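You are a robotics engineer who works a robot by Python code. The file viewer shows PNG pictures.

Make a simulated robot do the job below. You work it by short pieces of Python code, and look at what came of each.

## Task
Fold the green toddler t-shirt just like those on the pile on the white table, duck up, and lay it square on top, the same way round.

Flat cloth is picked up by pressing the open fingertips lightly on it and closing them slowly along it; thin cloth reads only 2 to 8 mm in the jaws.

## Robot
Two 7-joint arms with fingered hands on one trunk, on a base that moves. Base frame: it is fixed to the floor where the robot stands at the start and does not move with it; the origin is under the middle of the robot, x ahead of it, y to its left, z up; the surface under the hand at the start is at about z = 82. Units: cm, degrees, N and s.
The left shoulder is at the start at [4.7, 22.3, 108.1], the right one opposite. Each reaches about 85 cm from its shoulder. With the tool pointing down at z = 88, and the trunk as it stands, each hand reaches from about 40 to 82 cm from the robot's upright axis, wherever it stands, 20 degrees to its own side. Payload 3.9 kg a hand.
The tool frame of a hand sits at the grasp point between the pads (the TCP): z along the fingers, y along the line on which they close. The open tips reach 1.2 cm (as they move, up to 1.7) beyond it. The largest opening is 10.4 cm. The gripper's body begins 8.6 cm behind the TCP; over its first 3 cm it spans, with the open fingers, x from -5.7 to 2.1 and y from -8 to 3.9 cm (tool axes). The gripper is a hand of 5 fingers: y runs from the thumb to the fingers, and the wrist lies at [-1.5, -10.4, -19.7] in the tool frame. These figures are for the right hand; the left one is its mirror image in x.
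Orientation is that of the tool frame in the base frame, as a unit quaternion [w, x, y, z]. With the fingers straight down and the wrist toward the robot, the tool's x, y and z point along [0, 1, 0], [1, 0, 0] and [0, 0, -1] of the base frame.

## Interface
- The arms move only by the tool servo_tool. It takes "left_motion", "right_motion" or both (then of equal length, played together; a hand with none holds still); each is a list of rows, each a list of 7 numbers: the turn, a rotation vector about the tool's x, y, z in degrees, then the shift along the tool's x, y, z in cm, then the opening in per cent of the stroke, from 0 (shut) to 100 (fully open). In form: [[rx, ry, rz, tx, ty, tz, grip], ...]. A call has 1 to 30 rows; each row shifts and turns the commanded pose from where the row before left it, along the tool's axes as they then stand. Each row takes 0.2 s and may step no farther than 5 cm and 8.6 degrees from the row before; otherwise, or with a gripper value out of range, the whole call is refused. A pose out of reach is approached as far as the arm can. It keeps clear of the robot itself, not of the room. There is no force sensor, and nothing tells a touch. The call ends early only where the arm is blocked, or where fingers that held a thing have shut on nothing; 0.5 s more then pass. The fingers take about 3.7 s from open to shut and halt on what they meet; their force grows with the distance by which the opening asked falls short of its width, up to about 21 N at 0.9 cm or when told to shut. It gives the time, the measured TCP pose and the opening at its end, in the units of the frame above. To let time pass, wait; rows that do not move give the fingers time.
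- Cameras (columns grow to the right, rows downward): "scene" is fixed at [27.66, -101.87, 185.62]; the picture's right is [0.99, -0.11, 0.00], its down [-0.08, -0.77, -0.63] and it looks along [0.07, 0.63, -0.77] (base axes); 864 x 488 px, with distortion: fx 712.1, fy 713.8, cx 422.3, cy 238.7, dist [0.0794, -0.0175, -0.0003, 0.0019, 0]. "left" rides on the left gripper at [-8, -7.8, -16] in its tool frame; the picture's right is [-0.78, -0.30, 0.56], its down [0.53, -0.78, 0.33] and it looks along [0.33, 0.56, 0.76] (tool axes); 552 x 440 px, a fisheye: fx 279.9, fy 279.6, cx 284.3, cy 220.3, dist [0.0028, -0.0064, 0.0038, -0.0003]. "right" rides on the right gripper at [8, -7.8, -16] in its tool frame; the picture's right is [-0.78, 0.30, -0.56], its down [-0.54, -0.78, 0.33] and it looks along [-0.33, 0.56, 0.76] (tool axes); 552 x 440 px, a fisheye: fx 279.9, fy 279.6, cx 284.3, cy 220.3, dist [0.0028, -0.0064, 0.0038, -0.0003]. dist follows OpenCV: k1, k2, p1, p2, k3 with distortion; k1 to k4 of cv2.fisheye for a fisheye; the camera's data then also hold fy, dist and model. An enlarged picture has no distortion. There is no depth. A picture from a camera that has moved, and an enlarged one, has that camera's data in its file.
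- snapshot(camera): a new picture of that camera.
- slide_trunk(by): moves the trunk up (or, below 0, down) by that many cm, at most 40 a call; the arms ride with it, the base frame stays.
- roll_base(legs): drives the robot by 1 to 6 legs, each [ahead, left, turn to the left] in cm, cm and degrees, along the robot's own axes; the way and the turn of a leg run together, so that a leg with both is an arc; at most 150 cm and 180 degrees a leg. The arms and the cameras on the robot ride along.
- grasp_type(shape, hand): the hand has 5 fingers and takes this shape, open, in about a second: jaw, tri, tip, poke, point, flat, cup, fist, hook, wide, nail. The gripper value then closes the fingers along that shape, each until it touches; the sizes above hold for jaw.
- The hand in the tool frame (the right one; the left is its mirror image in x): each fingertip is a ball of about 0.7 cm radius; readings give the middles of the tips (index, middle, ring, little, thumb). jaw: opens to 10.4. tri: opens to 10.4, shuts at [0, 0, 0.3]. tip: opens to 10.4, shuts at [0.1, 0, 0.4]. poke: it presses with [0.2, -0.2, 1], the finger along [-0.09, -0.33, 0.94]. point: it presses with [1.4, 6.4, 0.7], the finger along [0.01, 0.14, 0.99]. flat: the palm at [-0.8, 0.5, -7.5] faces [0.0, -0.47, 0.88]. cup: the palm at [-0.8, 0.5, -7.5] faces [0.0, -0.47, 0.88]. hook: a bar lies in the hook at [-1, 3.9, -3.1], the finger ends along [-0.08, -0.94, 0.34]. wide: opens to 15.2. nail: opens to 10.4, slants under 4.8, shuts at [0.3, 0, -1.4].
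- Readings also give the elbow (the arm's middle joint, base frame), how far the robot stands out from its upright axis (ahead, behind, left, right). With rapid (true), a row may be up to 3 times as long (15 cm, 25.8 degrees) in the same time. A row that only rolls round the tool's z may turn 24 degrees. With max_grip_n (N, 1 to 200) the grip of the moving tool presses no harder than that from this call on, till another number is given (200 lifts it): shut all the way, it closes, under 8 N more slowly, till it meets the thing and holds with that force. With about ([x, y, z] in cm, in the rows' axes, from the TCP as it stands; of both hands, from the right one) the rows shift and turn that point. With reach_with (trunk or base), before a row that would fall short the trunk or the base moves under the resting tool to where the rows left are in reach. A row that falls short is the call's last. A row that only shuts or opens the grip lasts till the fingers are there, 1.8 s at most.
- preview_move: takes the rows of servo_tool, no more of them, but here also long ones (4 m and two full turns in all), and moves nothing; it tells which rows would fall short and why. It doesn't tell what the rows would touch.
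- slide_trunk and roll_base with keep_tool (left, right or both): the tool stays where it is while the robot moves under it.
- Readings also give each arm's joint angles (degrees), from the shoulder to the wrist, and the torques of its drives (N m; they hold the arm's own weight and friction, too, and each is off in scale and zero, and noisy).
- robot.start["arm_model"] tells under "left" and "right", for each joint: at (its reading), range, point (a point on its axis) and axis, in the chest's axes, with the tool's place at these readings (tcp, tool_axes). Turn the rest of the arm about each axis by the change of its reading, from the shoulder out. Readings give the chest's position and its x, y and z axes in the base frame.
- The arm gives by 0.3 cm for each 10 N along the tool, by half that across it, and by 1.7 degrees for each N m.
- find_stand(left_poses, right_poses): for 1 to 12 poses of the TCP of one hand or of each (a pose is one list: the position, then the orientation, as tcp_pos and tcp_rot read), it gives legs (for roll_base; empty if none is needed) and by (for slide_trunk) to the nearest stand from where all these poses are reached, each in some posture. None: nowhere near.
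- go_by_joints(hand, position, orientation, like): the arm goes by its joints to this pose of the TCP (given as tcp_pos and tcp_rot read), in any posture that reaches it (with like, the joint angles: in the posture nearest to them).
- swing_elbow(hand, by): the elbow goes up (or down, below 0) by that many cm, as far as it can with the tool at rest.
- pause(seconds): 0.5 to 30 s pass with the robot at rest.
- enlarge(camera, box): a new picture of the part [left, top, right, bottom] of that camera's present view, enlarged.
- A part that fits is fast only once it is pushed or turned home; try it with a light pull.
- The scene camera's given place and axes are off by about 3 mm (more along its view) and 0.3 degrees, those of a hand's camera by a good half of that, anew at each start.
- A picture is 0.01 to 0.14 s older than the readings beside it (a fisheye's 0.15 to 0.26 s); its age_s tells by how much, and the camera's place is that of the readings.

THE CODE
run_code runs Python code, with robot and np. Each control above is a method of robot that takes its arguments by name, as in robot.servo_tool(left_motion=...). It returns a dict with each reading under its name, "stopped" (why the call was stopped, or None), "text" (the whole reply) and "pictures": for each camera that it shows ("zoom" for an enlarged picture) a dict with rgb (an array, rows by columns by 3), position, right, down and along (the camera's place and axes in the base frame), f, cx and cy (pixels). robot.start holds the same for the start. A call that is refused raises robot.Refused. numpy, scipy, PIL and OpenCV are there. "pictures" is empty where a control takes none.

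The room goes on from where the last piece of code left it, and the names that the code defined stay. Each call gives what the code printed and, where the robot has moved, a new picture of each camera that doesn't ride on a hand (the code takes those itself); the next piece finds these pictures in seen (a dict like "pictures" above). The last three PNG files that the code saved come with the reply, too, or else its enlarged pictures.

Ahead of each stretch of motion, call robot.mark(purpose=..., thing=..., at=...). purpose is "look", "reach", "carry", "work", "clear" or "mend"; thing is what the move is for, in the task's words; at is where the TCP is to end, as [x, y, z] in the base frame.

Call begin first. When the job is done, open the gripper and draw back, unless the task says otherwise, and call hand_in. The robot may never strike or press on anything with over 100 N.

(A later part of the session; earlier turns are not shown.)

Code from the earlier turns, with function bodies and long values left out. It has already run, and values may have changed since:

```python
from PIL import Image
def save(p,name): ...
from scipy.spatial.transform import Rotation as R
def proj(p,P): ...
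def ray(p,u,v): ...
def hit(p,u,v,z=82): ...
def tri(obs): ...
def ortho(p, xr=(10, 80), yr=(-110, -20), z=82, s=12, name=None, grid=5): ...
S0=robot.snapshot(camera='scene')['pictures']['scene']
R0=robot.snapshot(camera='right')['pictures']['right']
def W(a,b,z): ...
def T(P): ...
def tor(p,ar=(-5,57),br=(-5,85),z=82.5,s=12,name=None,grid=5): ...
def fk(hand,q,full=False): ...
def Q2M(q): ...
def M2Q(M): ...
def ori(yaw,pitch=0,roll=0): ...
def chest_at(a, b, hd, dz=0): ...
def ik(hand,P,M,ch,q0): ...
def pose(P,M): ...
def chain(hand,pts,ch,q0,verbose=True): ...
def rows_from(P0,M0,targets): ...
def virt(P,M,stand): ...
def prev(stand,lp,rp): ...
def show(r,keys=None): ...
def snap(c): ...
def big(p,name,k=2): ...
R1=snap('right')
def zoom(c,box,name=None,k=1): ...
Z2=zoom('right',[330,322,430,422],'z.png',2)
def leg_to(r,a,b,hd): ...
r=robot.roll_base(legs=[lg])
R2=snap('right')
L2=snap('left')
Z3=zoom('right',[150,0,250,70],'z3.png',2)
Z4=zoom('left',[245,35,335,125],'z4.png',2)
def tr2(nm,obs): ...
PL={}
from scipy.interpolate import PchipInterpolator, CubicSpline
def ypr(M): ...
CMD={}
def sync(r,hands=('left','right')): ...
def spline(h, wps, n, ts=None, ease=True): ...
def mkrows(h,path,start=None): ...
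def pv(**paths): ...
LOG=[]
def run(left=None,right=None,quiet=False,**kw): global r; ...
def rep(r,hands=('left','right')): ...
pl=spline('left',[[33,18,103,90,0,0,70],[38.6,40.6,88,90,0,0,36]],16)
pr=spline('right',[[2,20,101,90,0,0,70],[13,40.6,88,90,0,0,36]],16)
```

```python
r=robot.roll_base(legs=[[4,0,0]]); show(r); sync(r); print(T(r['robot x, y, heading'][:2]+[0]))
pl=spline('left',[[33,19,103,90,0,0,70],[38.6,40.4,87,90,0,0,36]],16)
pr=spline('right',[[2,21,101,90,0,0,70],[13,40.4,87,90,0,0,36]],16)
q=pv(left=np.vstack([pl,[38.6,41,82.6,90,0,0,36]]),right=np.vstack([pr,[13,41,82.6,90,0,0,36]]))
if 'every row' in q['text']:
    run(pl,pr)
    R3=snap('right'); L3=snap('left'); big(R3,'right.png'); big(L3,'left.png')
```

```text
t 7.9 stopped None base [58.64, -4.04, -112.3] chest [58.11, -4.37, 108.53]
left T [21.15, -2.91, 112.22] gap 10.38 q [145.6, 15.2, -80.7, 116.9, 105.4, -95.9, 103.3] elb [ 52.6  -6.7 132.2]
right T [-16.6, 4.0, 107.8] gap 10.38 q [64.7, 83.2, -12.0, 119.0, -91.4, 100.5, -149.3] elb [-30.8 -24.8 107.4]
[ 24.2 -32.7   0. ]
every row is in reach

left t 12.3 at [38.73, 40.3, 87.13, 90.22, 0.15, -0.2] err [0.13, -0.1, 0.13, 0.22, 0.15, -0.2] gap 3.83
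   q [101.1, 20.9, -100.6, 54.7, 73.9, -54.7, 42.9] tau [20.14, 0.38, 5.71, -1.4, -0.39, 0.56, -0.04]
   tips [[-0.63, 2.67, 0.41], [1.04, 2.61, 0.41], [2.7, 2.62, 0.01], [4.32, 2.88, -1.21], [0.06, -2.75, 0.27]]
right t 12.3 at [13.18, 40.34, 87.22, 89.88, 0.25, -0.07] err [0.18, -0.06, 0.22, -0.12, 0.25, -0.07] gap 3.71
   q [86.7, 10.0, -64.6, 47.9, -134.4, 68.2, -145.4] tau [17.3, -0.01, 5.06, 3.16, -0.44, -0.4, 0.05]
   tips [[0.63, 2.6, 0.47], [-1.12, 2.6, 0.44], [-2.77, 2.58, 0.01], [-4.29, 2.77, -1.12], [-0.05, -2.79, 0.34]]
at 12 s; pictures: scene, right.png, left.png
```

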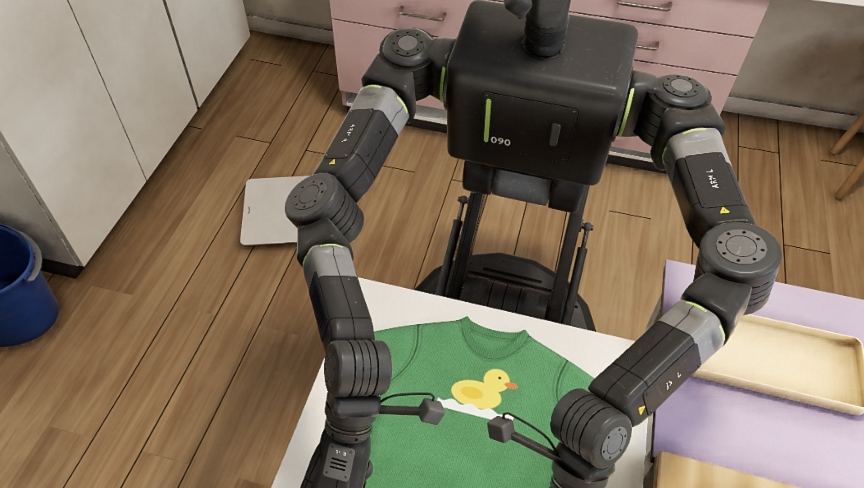

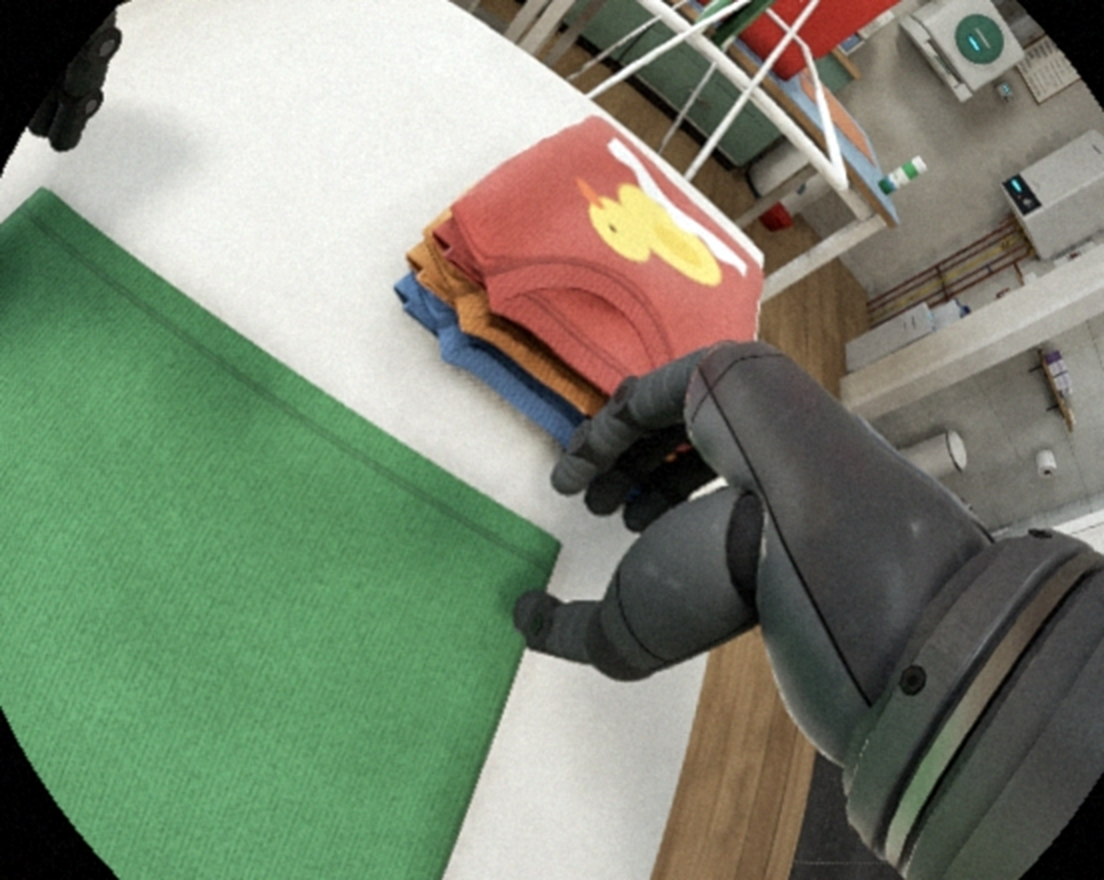

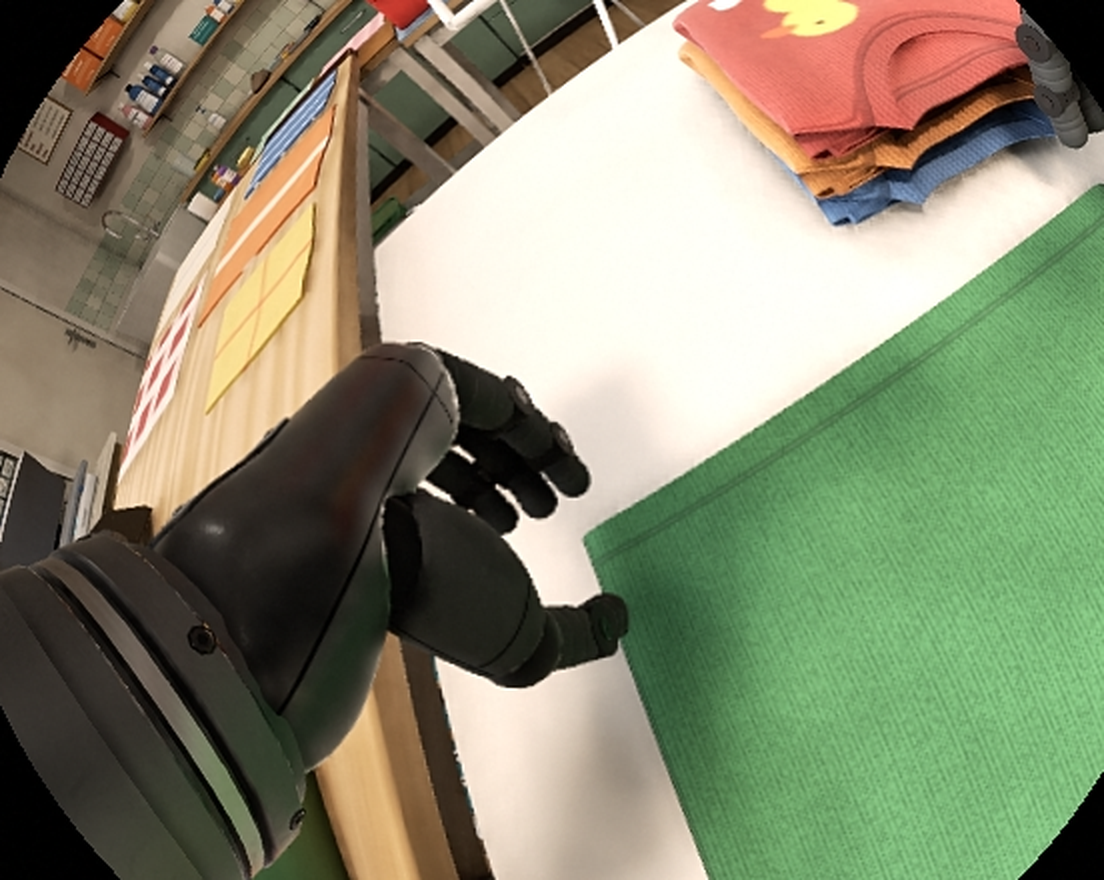

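```python
tr2('hem lo',[(R3,561,543),(L3,1100,183)])
tr2('hem hi',[(R3,44,186),(L3,583,538)])
tr2('hem lo',[(R3,561,543),(Z2,53,576),(Z3,481,936),(Z4,851,844)])
tr2('hem hi',[(R2,185,22),(L3,583,538),(L2,472,341),(R3,44,186)])
tr2('blue',[(R3,394,288),(L3,833,224)])
tr2('red sh',[(R3,451,208),(L3,793,135)])
for z in (81.5,82,82.5): print(z,T(hit(R3,280.2,271.3,z)),T(hit(L3,291.3,268.8,z)))
for nm,p,h in (('R',R3,'right'),('L',L3,'left')):
    P=np.array(r[h+'_tcp_pos']);M=Q2M(r[h+'_tcp_rot'])
    print(nm,[np.round(np.array(proj(p,P+M@np.array(t)))*2+.5).tolist() for t in r[h+'_fingertips']])
a=tor(R3,ar=(0,45),br=(25,55),z=82.1,s=20); b=tor(L3,ar=(0,45),br=(25,55),z=82.1,s=20)
I=Image.new('RGB',(a.width,a.height*2)); I.paste(a,(0,0)); I.paste(b,(0,a.height)); I.save('a.png')
```

```text
hem lo [10.1, 43.3, 81.36] [0.01, 0.01]
hem hi [41.54, 43.46, 81.21] [0.03, 0.03]
hem lo [10.79, 42.87, 82.22] [0.23, 0.26, 0.25, 0.19]
hem hi [41.22, 43.36, 81.63] [0.26, 0.17, 0.18, 0.08]
blue [23.21, 49.78, 81.87] [0.03, 0.03]
red sh [23.06, 51.04, 86.94] [0.02, 0.02]
81.5 [10.2 43.2 81.5] [41.4 43.3 81.5]
82 [10.4 43.  82. ] [41.1 43.  82. ]
82.5 [10.7 42.7 82.5] [40.9 42.8 82.5]
R [[559.0, 477.0], [596.0, 500.0], [634.0, 519.0], [682.0, 526.0], [528.0, 617.0]]
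L [[580.0, 476.0], [546.0, 499.0], [508.0, 518.0], [456.0, 524.0], [612.0, 617.0]]
at 12 s; pictures: a.png
```

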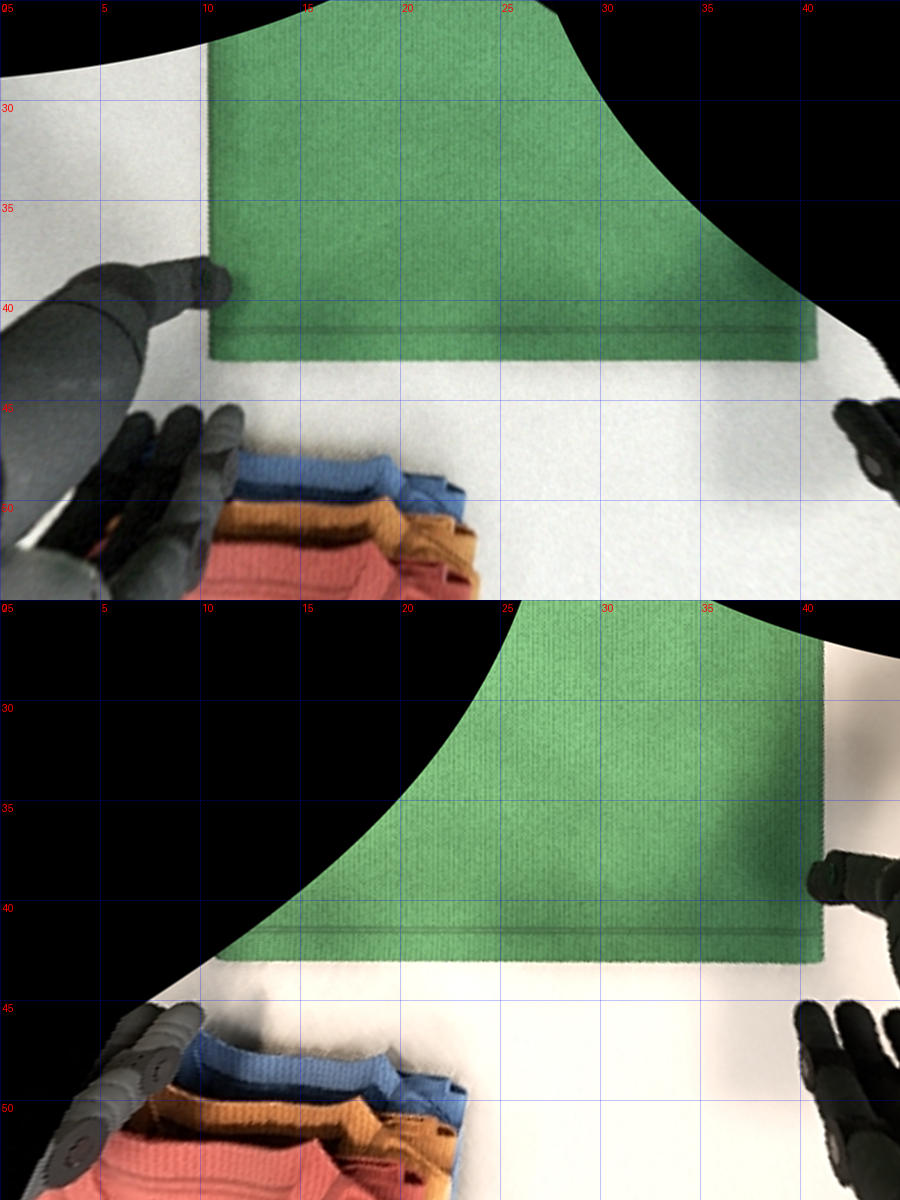

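```python
def lin(h,target,n,ease=True):
    return spline(h,[target],n,ts=[1.0],ease=ease)
def brief(r,hands=('left','right')):
    for h in hands:
        print(h,'cmd z %.2f'%CMD[h][2],'meas',np.round(T(r[h+'_tcp_pos']),2).tolist(),'tau',r[h+'_joint torques'],'gap',r[h+'_finger_gap'],'tipz',[t[2] for t in r[h+'_fingertips']])
run(lin('left',[38.5,40.7,83.7,90,0,0,31],5),lin('right',[12.8,40.65,83.6,90,0,0,31],5),quiet=True); brief(r)
def down(dl,dr,n=1):
    L=Rr=None
    if dl is not None: t=CMD['left'].copy(); t[2]-=dl; L=lin('left',t,n)
    if dr is not None: t=CMD['right'].copy(); t[2]-=dr; Rr=lin('right',t,n)
    run(L,Rr,quiet=True); brief(r,[h for h,d in (('left',dl),('right',dr)) if d is not None])
down(.3,.3)
down(.3,.3)
```

```text
left cmd z 83.70 meas [38.67, 40.6, 83.8] tau [20.3, -0.01, 5.44, -1.21, -0.47, 0.7, 0.03] gap 3.36 tipz [0.4, 0.4, -0.02, -1.21, 0.31]
right cmd z 83.60 meas [12.94, 40.59, 83.83] tau [16.79, -0.66, 4.69, 2.85, -0.5, -0.52, -0.02] gap 3.33 tipz [0.38, 0.45, -0.04, -1.17, 0.3]
left cmd z 83.40 meas [38.62, 40.62, 83.52] tau [20.38, 0.19, 5.46, -1.27, -0.45, 0.63, 0.02] gap 3.39 tipz [0.4, 0.4, -0.02, -1.21, 0.31]
right cmd z 83.30 meas [12.92, 40.56, 83.53] tau [16.97, -0.14, 4.89, 2.99, -0.48, -0.39, 0.02] gap 3.33 tipz [0.38, 0.45, -0.04, -1.17, 0.3]
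left cmd z 83.10 meas [38.62, 40.56, 83.34] tau [18.96, 1.07, 5.03, -1.51, -0.34, 0.46, -0.07] gap 3.39 tipz [0.4, 0.35, -0.02, -1.21, 0.31]
right cmd z 83.00 meas [12.94, 40.59, 83.32] tau [16.27, -0.85, 4.1, 2.46, -0.26, -0.39, -0.01] gap 3.33 tipz [0.38, 0.45, -0.04, -1.17, 0.3]
at 15 s; pictures: scene
```

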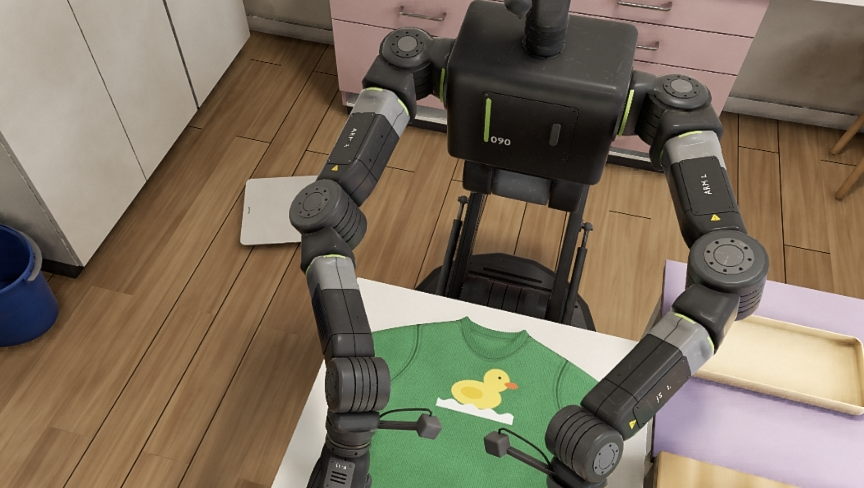

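```python
def closing(h,dz=0.15,n=10,shift=0.0,hold=2,g1=0):
    c=CMD[h].copy(); out=[]
    y=np.array([np.cos(np.radians(c[3])),np.sin(np.radians(c[3]))])
    p=c.copy(); p[2]-=dz; out.append(p.copy())
    for i in range(1,n+1):
        q=p.copy(); q[6]=c[6]+(g1-c[6])*i/n; q[:2]+=y*shift*i/n; out.append(q)
    out+= [out[-1].copy() for _ in range(hold)]
    return np.array(out)
robot.mark(purpose='reach',thing='hem of the green t-shirt',at=[float(x) for x in W(12.8,40.6,83.2)])
run(closing('left'),closing('right'))
Za=zoom('right',[220,210,350,340]); Zb=zoom('left',[220,210,350,340])
def side(ps,name,k=1):
    ims=[Image.fromarray(p['rgb']) if isinstance(p,dict) else p for p in ps]
    I=Image.new('RGB',(sum(i.width for i in ims),max(i.height for i in ims))); x=0
    for i in ims: I.paste(i,(x,0)); x+=i.width
    if k!=1: I=I.resize((int(I.width*k),int(I.height*k)),Image.LANCZOS)
    I.save(name)
side([Zb,Za],'z.png',1.5)
```

```text
left t 18.8 at [38.63, 40.55, 83.33, 90.22, 0.18, -0.32] err [0.13, -0.15, 0.38, 0.22, 0.18, -0.32] gap 0.41
   q [98.0, 19.4, -103.0, 52.0, 73.6, -50.3, 43.7] tau [17.18, 0.26, 3.98, -1.19, -0.19, 0.23, -0.07]
   tips [[-0.7, 0.92, 0.37], [1.2, 0.7, 0.34], [2.85, 0.44, 0.06], [4.35, 0.73, -1.18], [-0.08, -0.17, -0.04]]
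right t 18.8 at [12.98, 40.56, 83.34, 89.88, 0.34, 0.06] err [0.18, -0.09, 0.49, -0.12, 0.34, 0.06] gap 0.43
   q [83.7, 9.4, -66.0, 45.3, -135.2, 63.5, -145.3] tau [14.44, -0.46, 3.46, 1.67, -0.26, -0.05, -0.05]
   tips [[0.68, 1.01, 0.45], [-1.05, 0.88, 0.25], [-2.78, 0.44, 0.02], [-4.29, 0.7, -1.17], [0.11, -0.23, 0.01]]
at 19 s; pictures: scene, z.png
```

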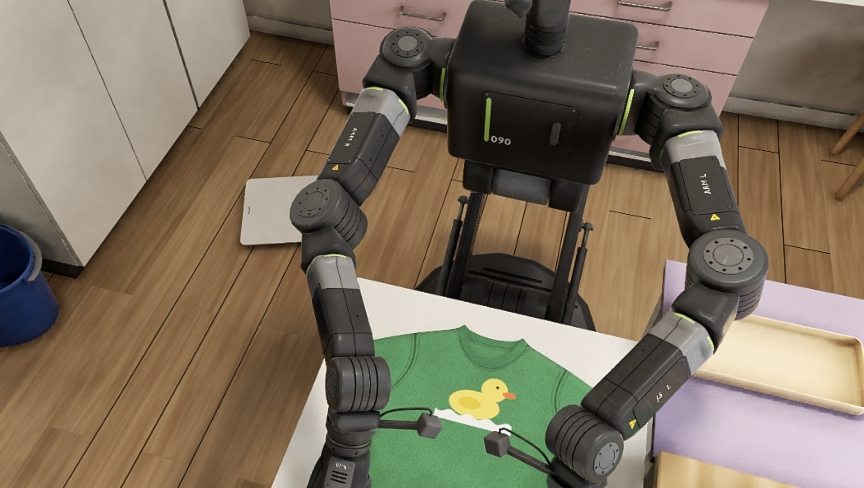

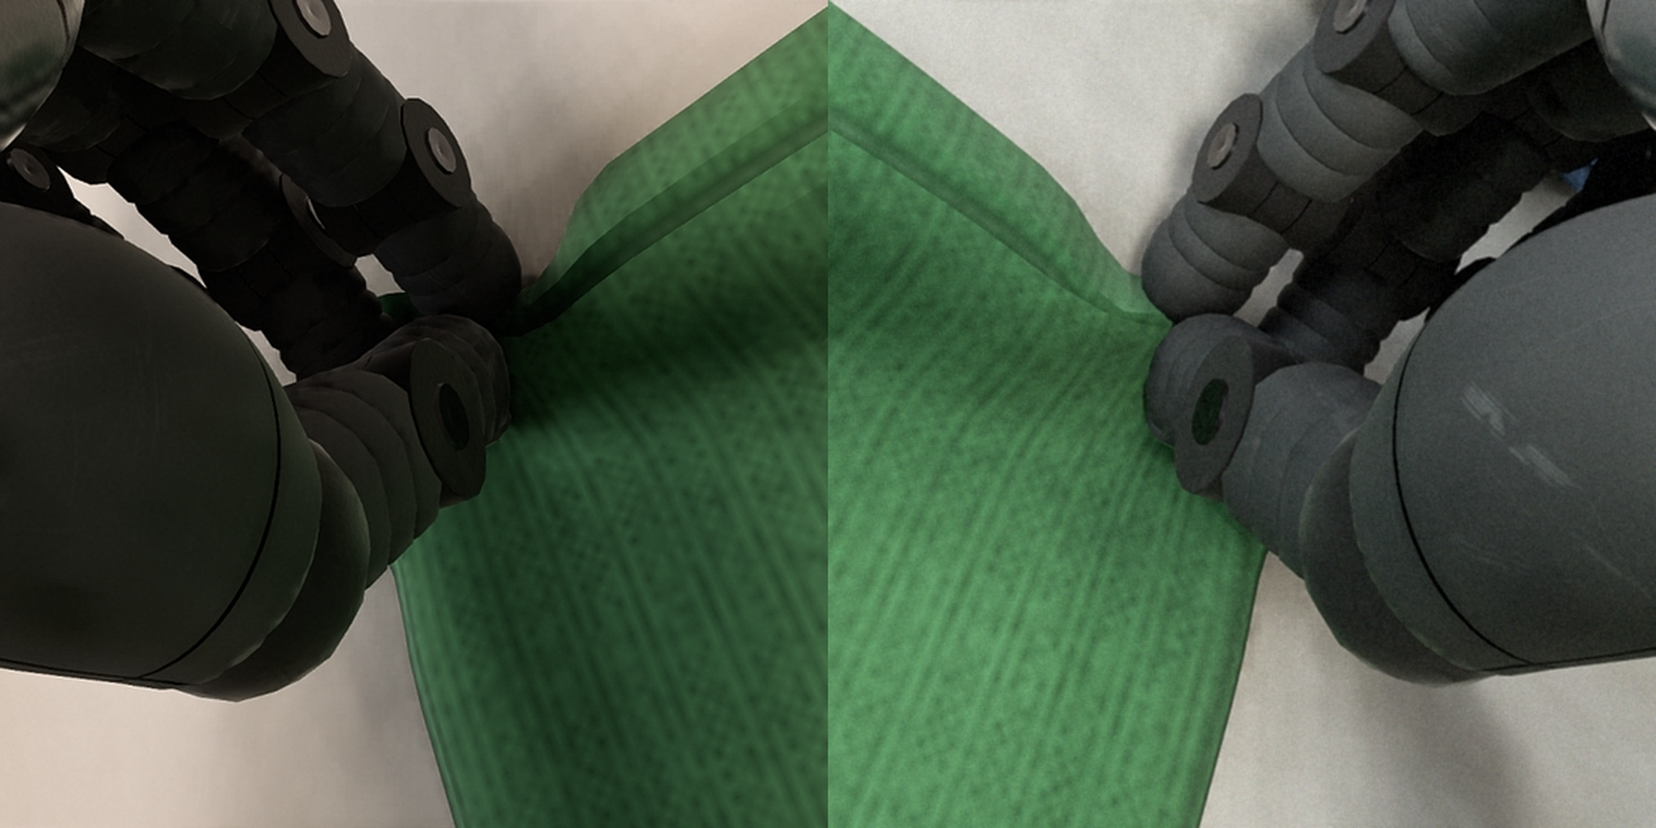

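```python
robot.mark(purpose='work',thing='green t-shirt (turn it face down)',at=[float(x) for x in W(12.8,4,84)])
pl=lin('left',[38.6,40.0,97,90,8,0,0],8); pr=lin('right',[12.7,39.95,96.9,90,8,0,0],8)
run(pl,pr)
R4=snap('right'); L4=snap('left'); side([L4,R4],'h.png',1.6)
```

```text
left t 21.0 at [38.7, 39.9, 97.14, 90.03, 8.05, -0.01] err [0.1, -0.1, 0.14, 0.03, 0.05, -0.01] gap 0.17
   q [110.4, 25.4, -100.2, 65.1, 70.0, -57.7, 49.2] tau [19.92, 0.46, 6.11, -1.13, -0.71, 0.7, 0.04]
   tips [[-0.71, 0.72, 0.39], [1.02, 0.6, 0.31], [2.83, 0.13, -0.01], [4.18, 0.37, -1.16], [0.06, -0.16, 0.0]]
right t 21.0 at [12.86, 39.8, 97.13, 90.05, 7.9, 0.19] err [0.16, -0.15, 0.23, 0.05, -0.1, 0.19] gap 0.0
   q [93.0, 15.4, -65.0, 60.2, -134.6, 72.9, -140.1] tau [16.71, 0.05, 5.78, 2.01, -0.67, -0.48, 0.01]
   tips [[0.75, 0.7, 0.46], [-1.07, 0.42, 0.26], [-2.74, 0.25, -0.03], [-4.31, 0.43, -1.15], [-0.07, 0.19, -0.12]]
at 21 s; pictures: scene, h.png
```

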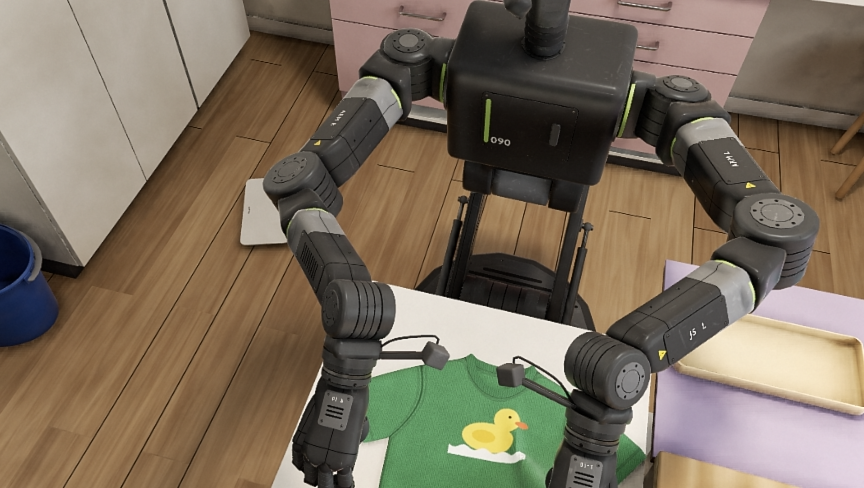

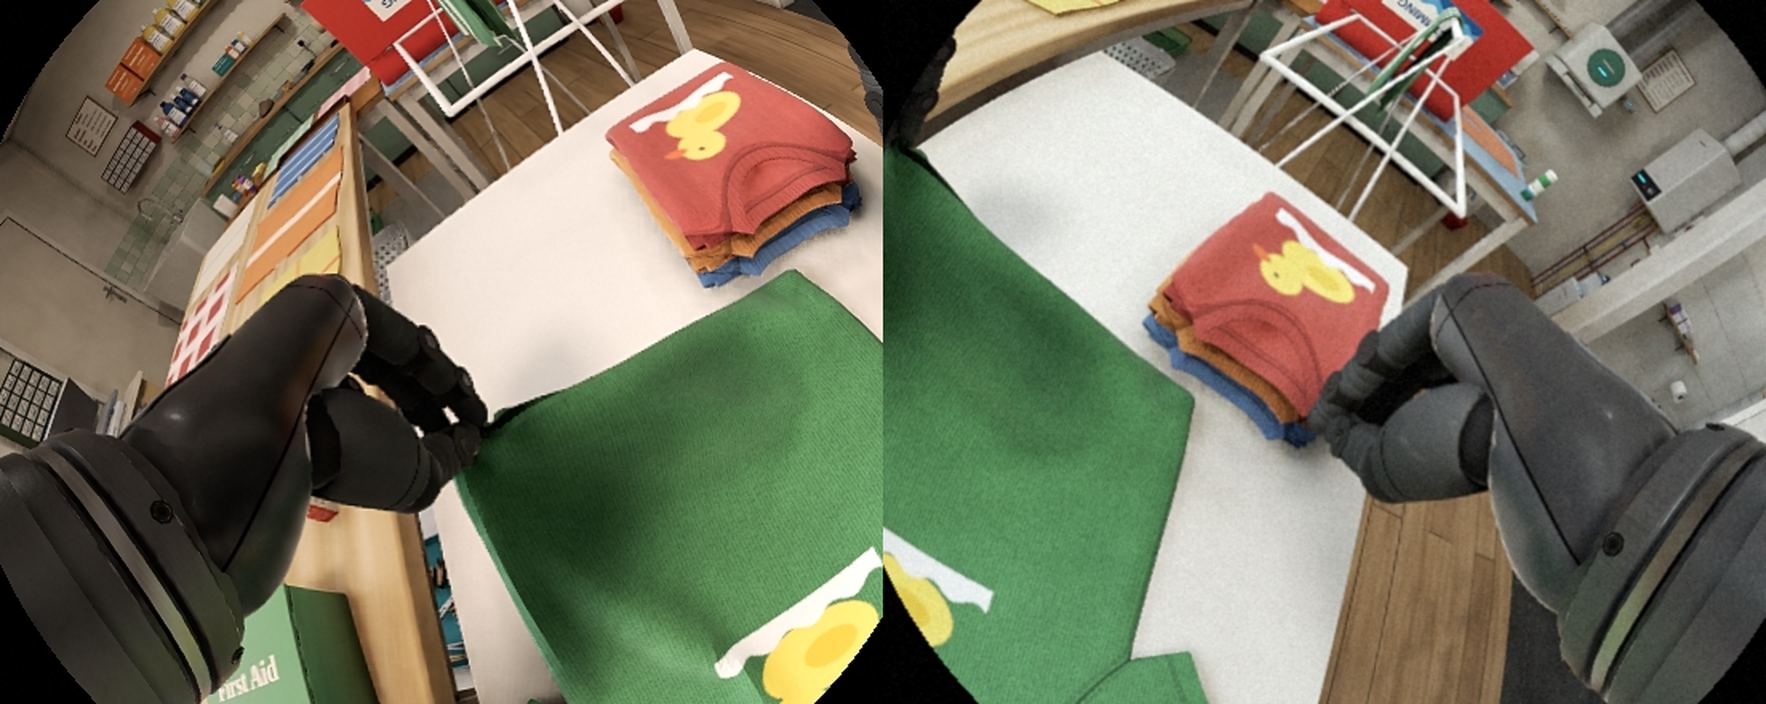

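```python
Zb=zoom('left',[255,225,355,325]); Za=zoom('right',[130,190,260,320]); Zc=zoom('right',[0,50,90,140])
side([Zb,Za,Zc],'z.png',1.1)
S4=snap('scene')
side([tor(R4,ar=(-2,52),br=(0,60),z=82.4,s=14),tor(S4,ar=(-2,52),br=(0,60),z=82.4,s=14)],'a.png')
X,e=tri([(R4,1192/1.6-552,399/1.6),(L4,793/1.6,270/1.6)]); print(T(X),e)
```

```text
[16.8 46.3 81.9] [0.037919263388041725, 0.03791926338803947]
at 21 s; pictures: z.png, a.png
```

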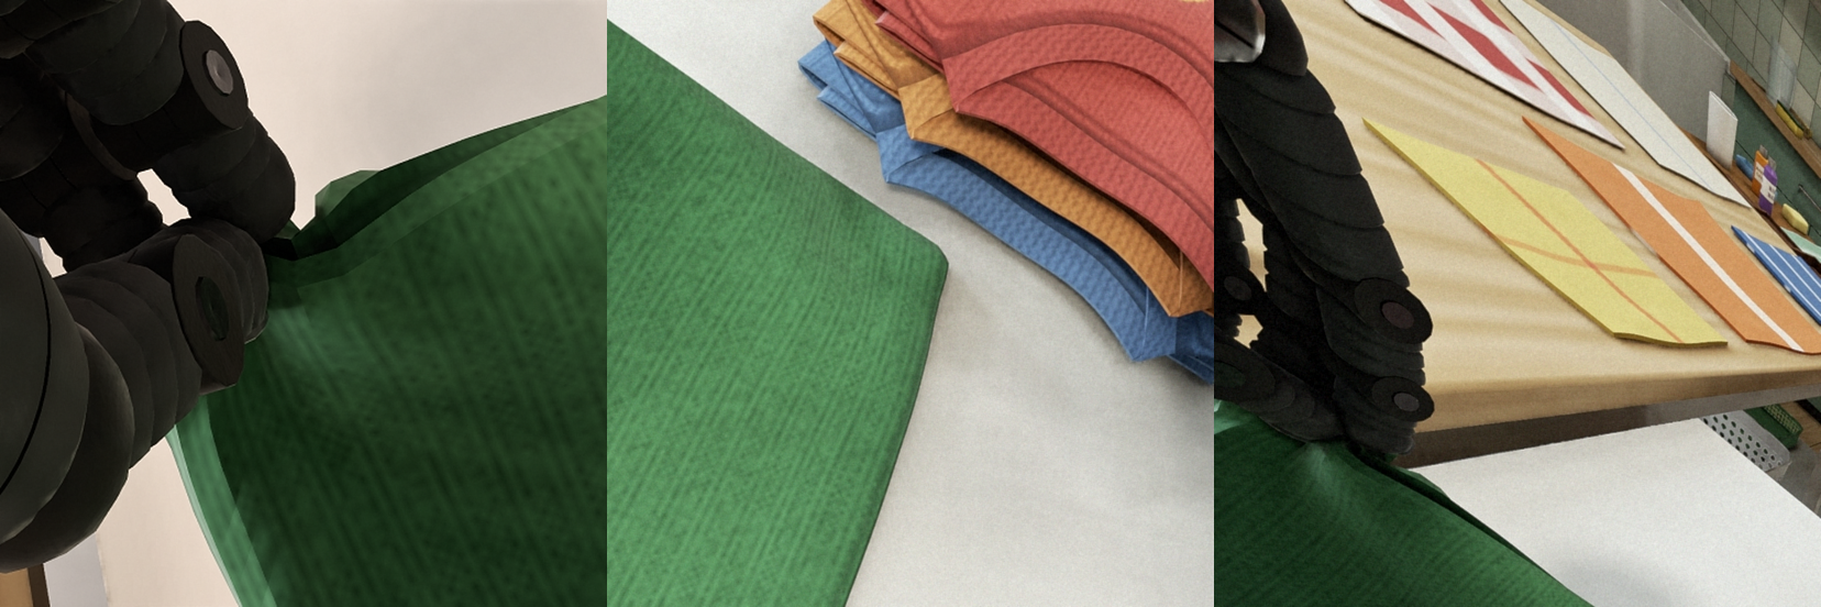

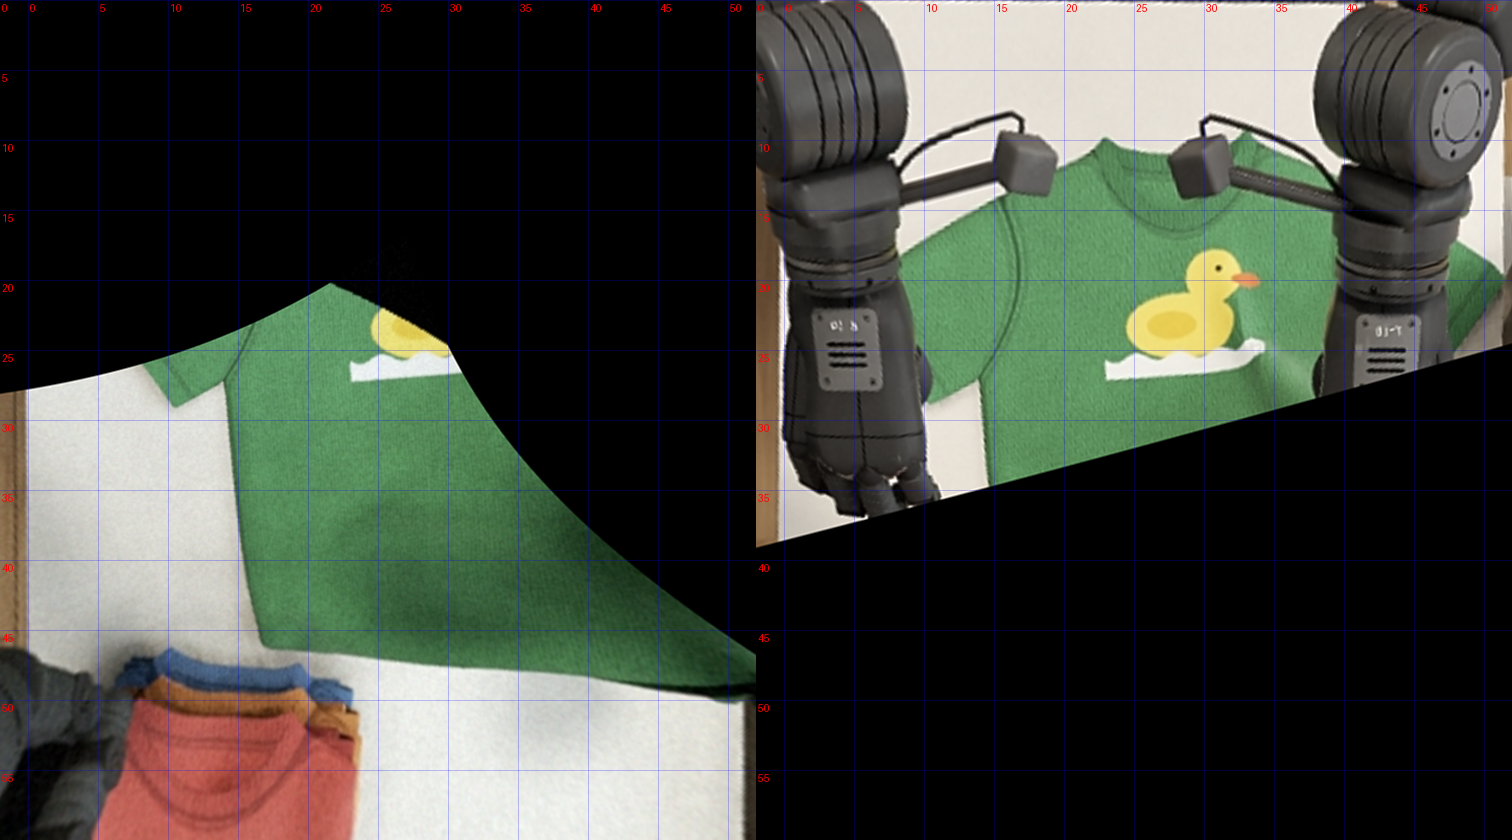

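```python
robot.mark(purpose='mend',thing='hem of the green t-shirt',at=[float(x) for x in W(14,39,83.2)])
pl=spline('left',[[38.8,41,90,90,4,0,0],[38.6,40.3,83.5,90,0,0,0]],9); pr=lin('right',[13.5,38.5,89.5,90,0,0,56],9)
run(pl,pr)
R4=snap('right'); L4=snap('left'); side([L4,R4],'h.png',1.6)
def multi(ps,ar=(-2,54),br=(-5,55),z=82.4,s=12,name='a.png'):
    side([tor(p,ar=ar,br=br,z=z,s=s) for p in ps],name)
multi([R4,L4,snap('scene')],br=(0,55),s=11)
```

```text
left t 23.8 at [38.63, 40.14, 83.73, 90.22, 0.27, -0.18] err [0.03, -0.16, 0.23, 0.22, 0.27, -0.18] gap 0.17
   q [98.1, 20.8, -101.7, 54.9, 71.4, -51.6, 45.2] tau [17.88, 0.55, 4.83, -0.79, -0.24, 0.28, -0.06]
   tips [[-0.71, 0.72, 0.39], [1.02, 0.6, 0.31], [2.83, 0.13, -0.01], [4.18, 0.37, -1.16], [0.06, -0.16, 0.0]]
right t 23.8 at [13.65, 38.32, 89.71, 89.88, 0.25, -0.07] err [0.15, -0.18, 0.21, -0.12, 0.25, -0.07] gap 5.63
   q [87.8, 13.2, -65.4, 56.8, -133.6, 73.4, -141.3] tau [16.7, -0.58, 5.61, 2.25, -0.54, -0.48, -0.03]
   tips [[0.55, 3.63, 0.42], [-1.14, 3.6, 0.36], [-2.76, 3.56, 0.0], [-4.31, 3.88, -1.23], [0.05, -3.6, 0.26]]
at 24 s; pictures: scene, h.png, a.png
```

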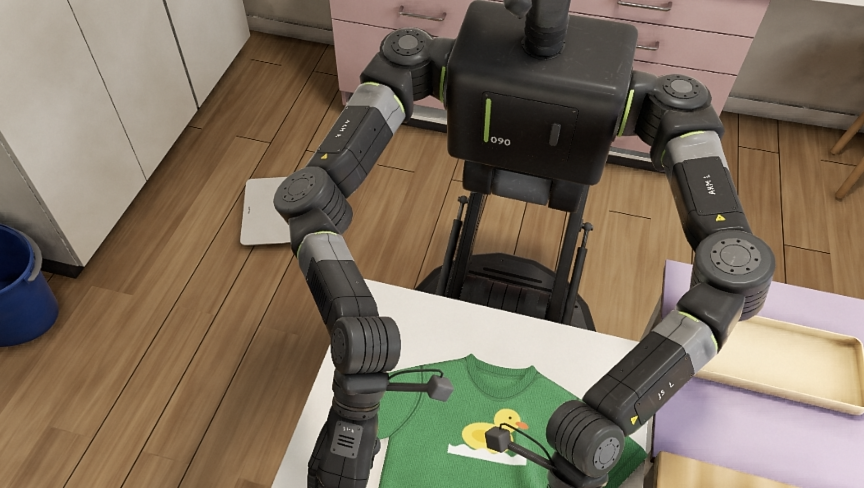

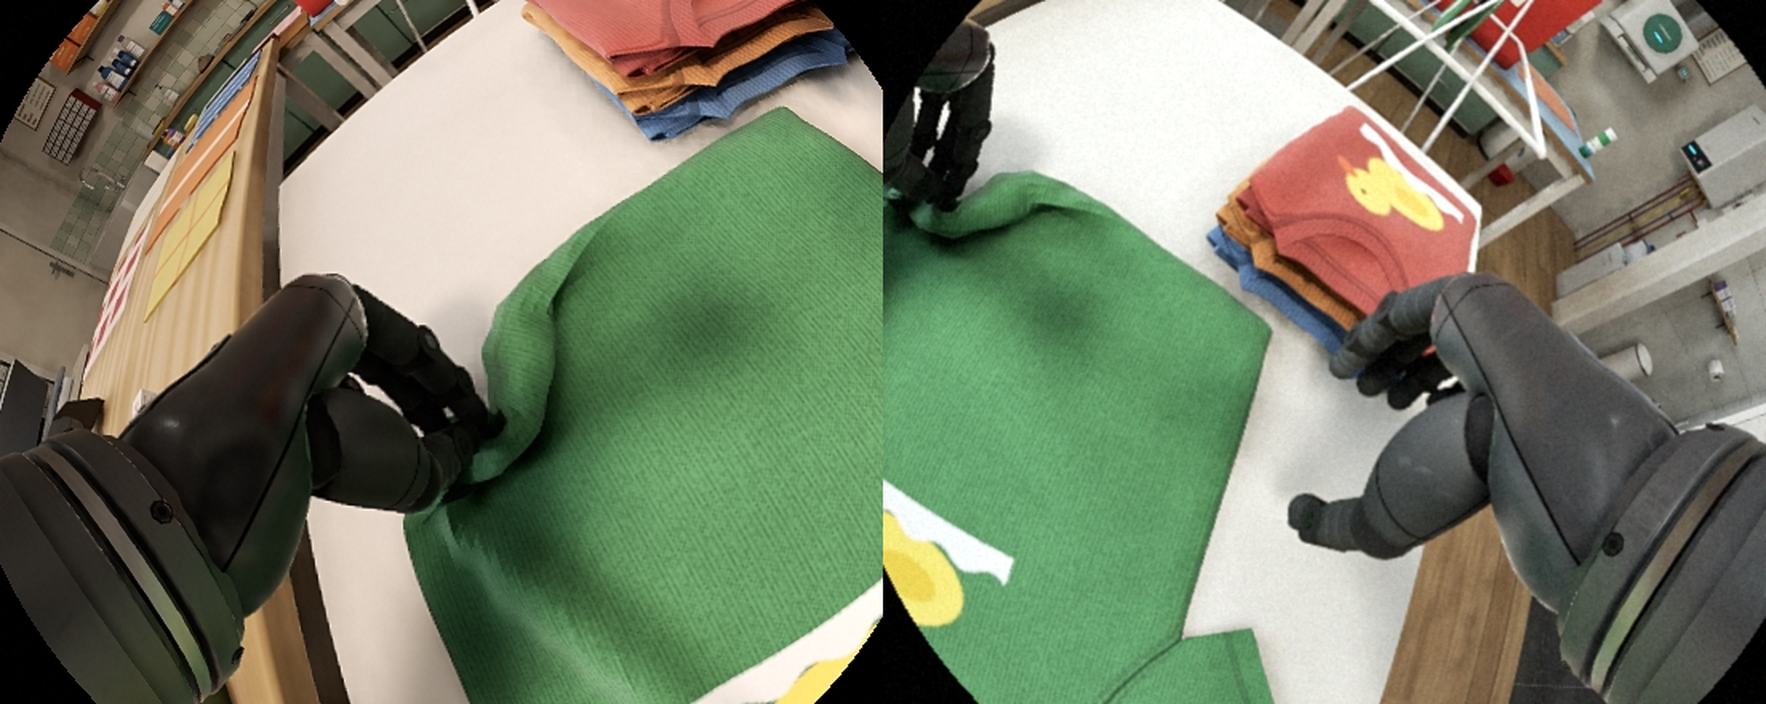

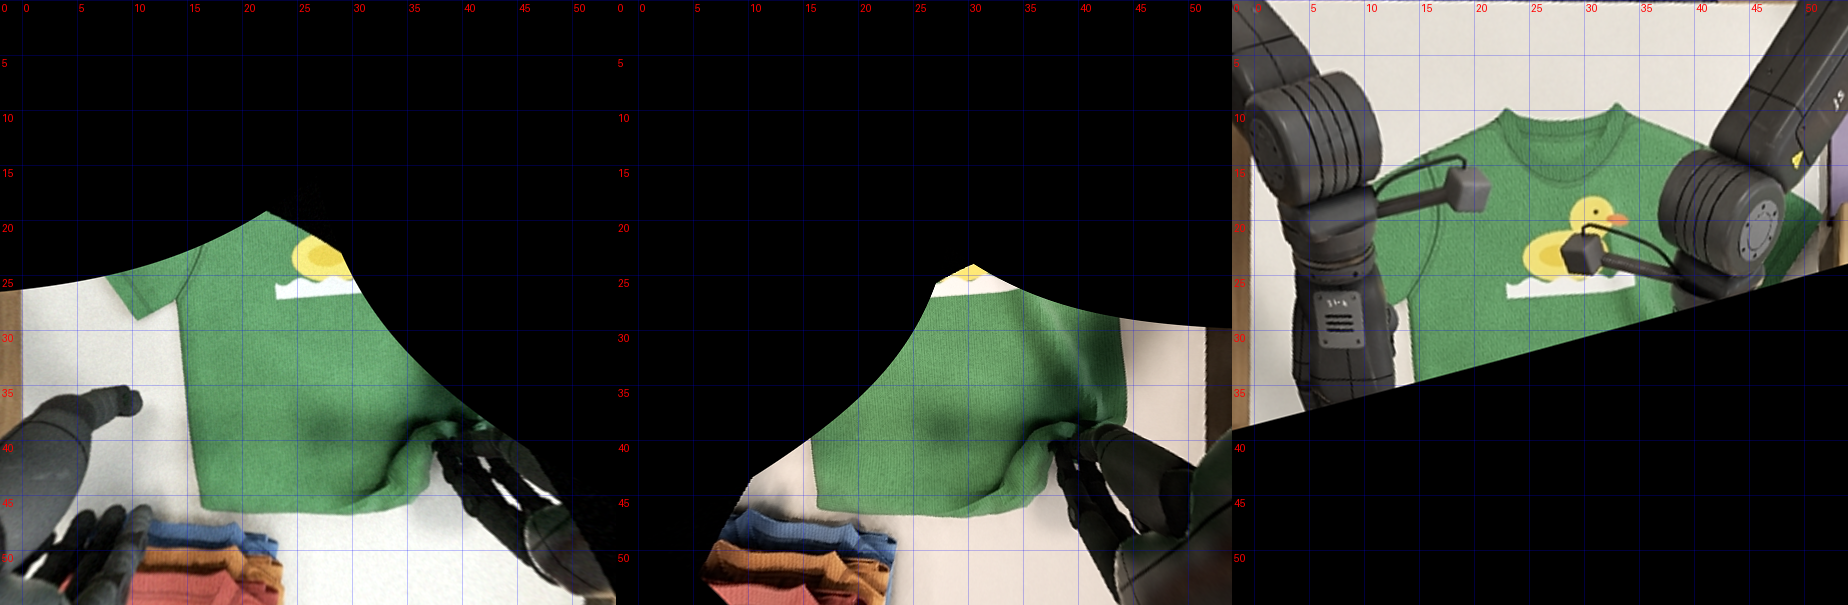

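```python
p1=spline('right',[[17.5,36.6,86,75,0,0,50],[18.3,36,83.1,72,0,0,48]],6)
c=CMD['right'].copy(); CMD['right']=p1[-1]
p2=lin('right',[14.0,26.5,83.1,72,0,0,48],9); CMD['right']=p2[-1]
p3=spline('right',[[14,27.5,86.3,72,0,0,48],[13.5,35,88,72,0,0,48]],6); CMD['right']=c
pr=np.vstack([p1,p2,p3])
q=pv(right=pr)
if 'every row' in q['text']:
    run(None,pr)
    R4=snap('right'); L4=snap('left'); side([L4,R4],'h.png',1.6)
    multi([R4,L4,snap('scene')],br=(0,55),s=11)
```

```text
every row is in reach

right t 28.6 at [13.61, 34.83, 88.27, 71.65, -0.12, 0.11] err [0.11, -0.17, 0.27, -0.35, -0.12, 0.11] gap 5.05
   q [83.9, 21.0, -64.5, 68.1, -124.0, 69.4, -156.7] tau [15.48, 0.2, 6.45, 2.71, -0.43, -0.57, 0.04]
   tips [[0.56, 3.23, 0.34], [-1.06, 3.24, 0.45], [-2.83, 3.34, 0.01], [-4.39, 3.48, -1.28], [-0.02, -3.25, 0.25]]
at 29 s; pictures: scene, h.png, a.png
```

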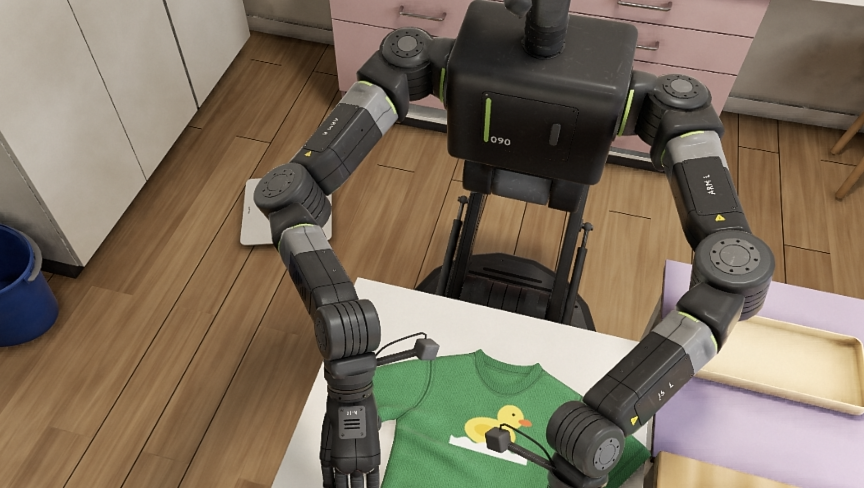

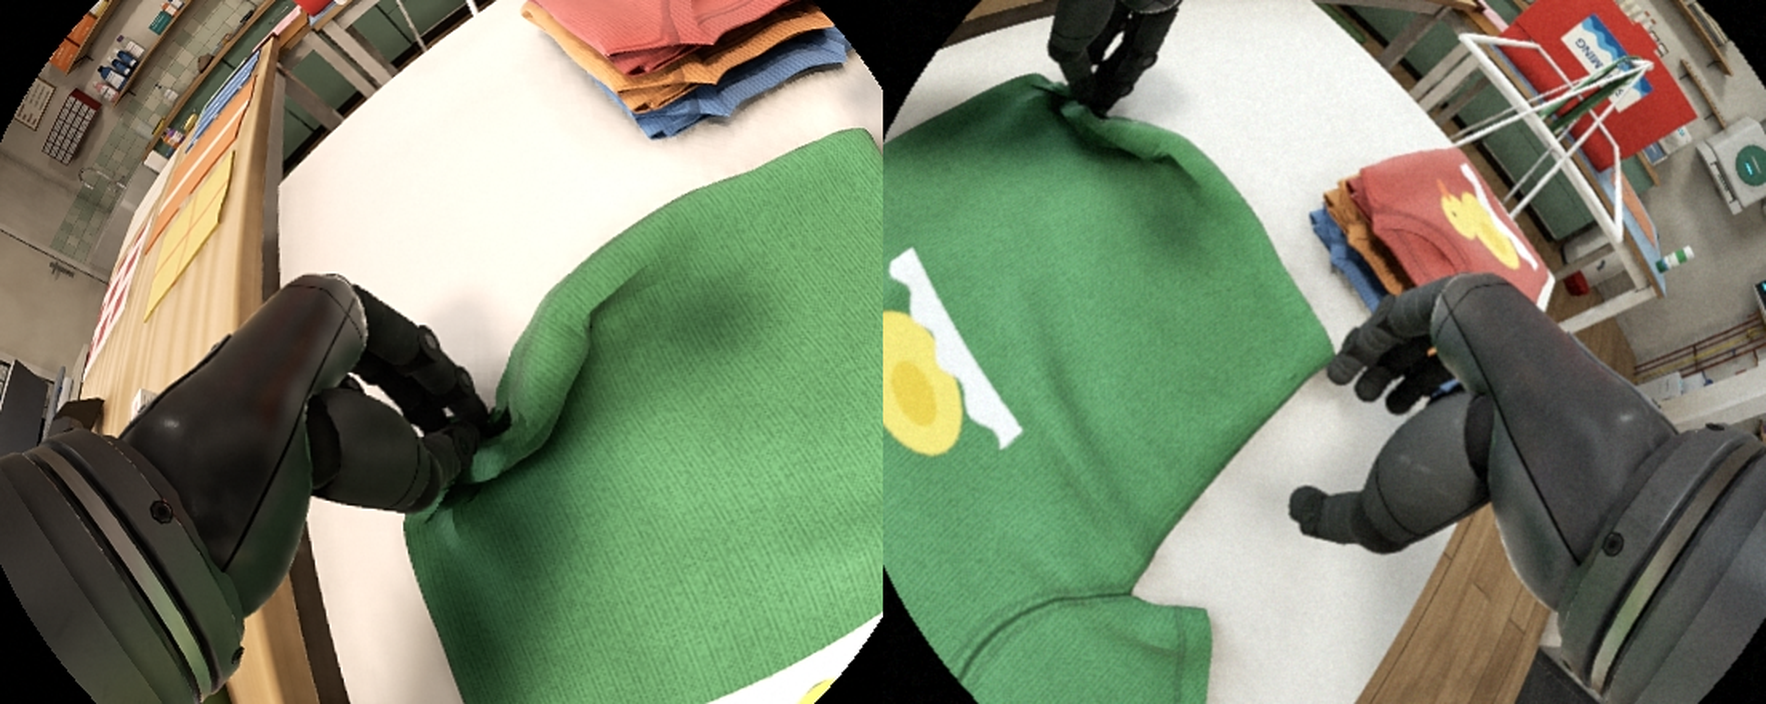

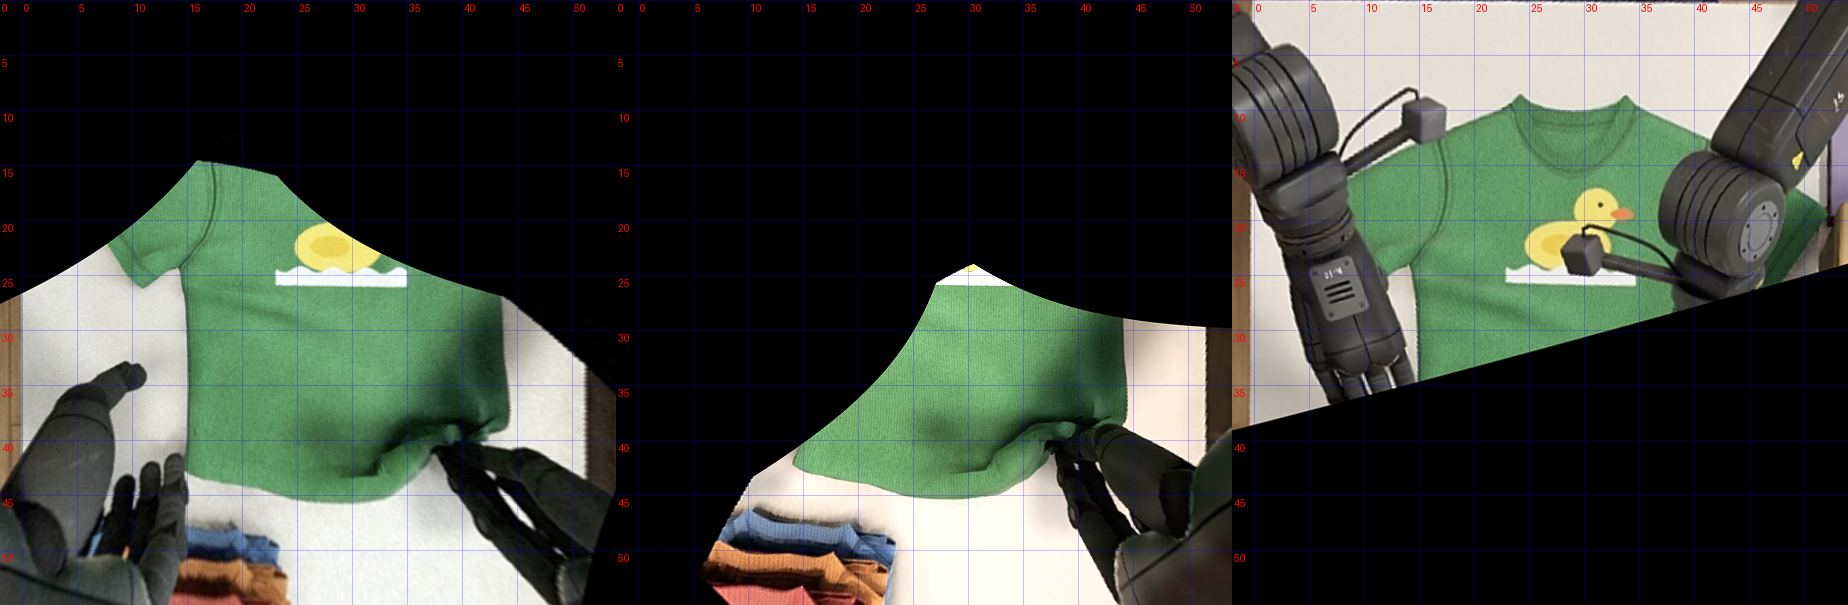

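```python
Za=zoom('right',[190,150,320,280]); Zb=zoom('right',[85,30,225,170]); Zc=zoom('left',[270,150,450,330]); Zd=zoom('left',[440,50,552,162])
side([Za,Zb],'z.png',1.6); side([Zc,Zd],'z2.png',1.6)
```

```text
at 29 s; pictures: z.png, z2.png
```

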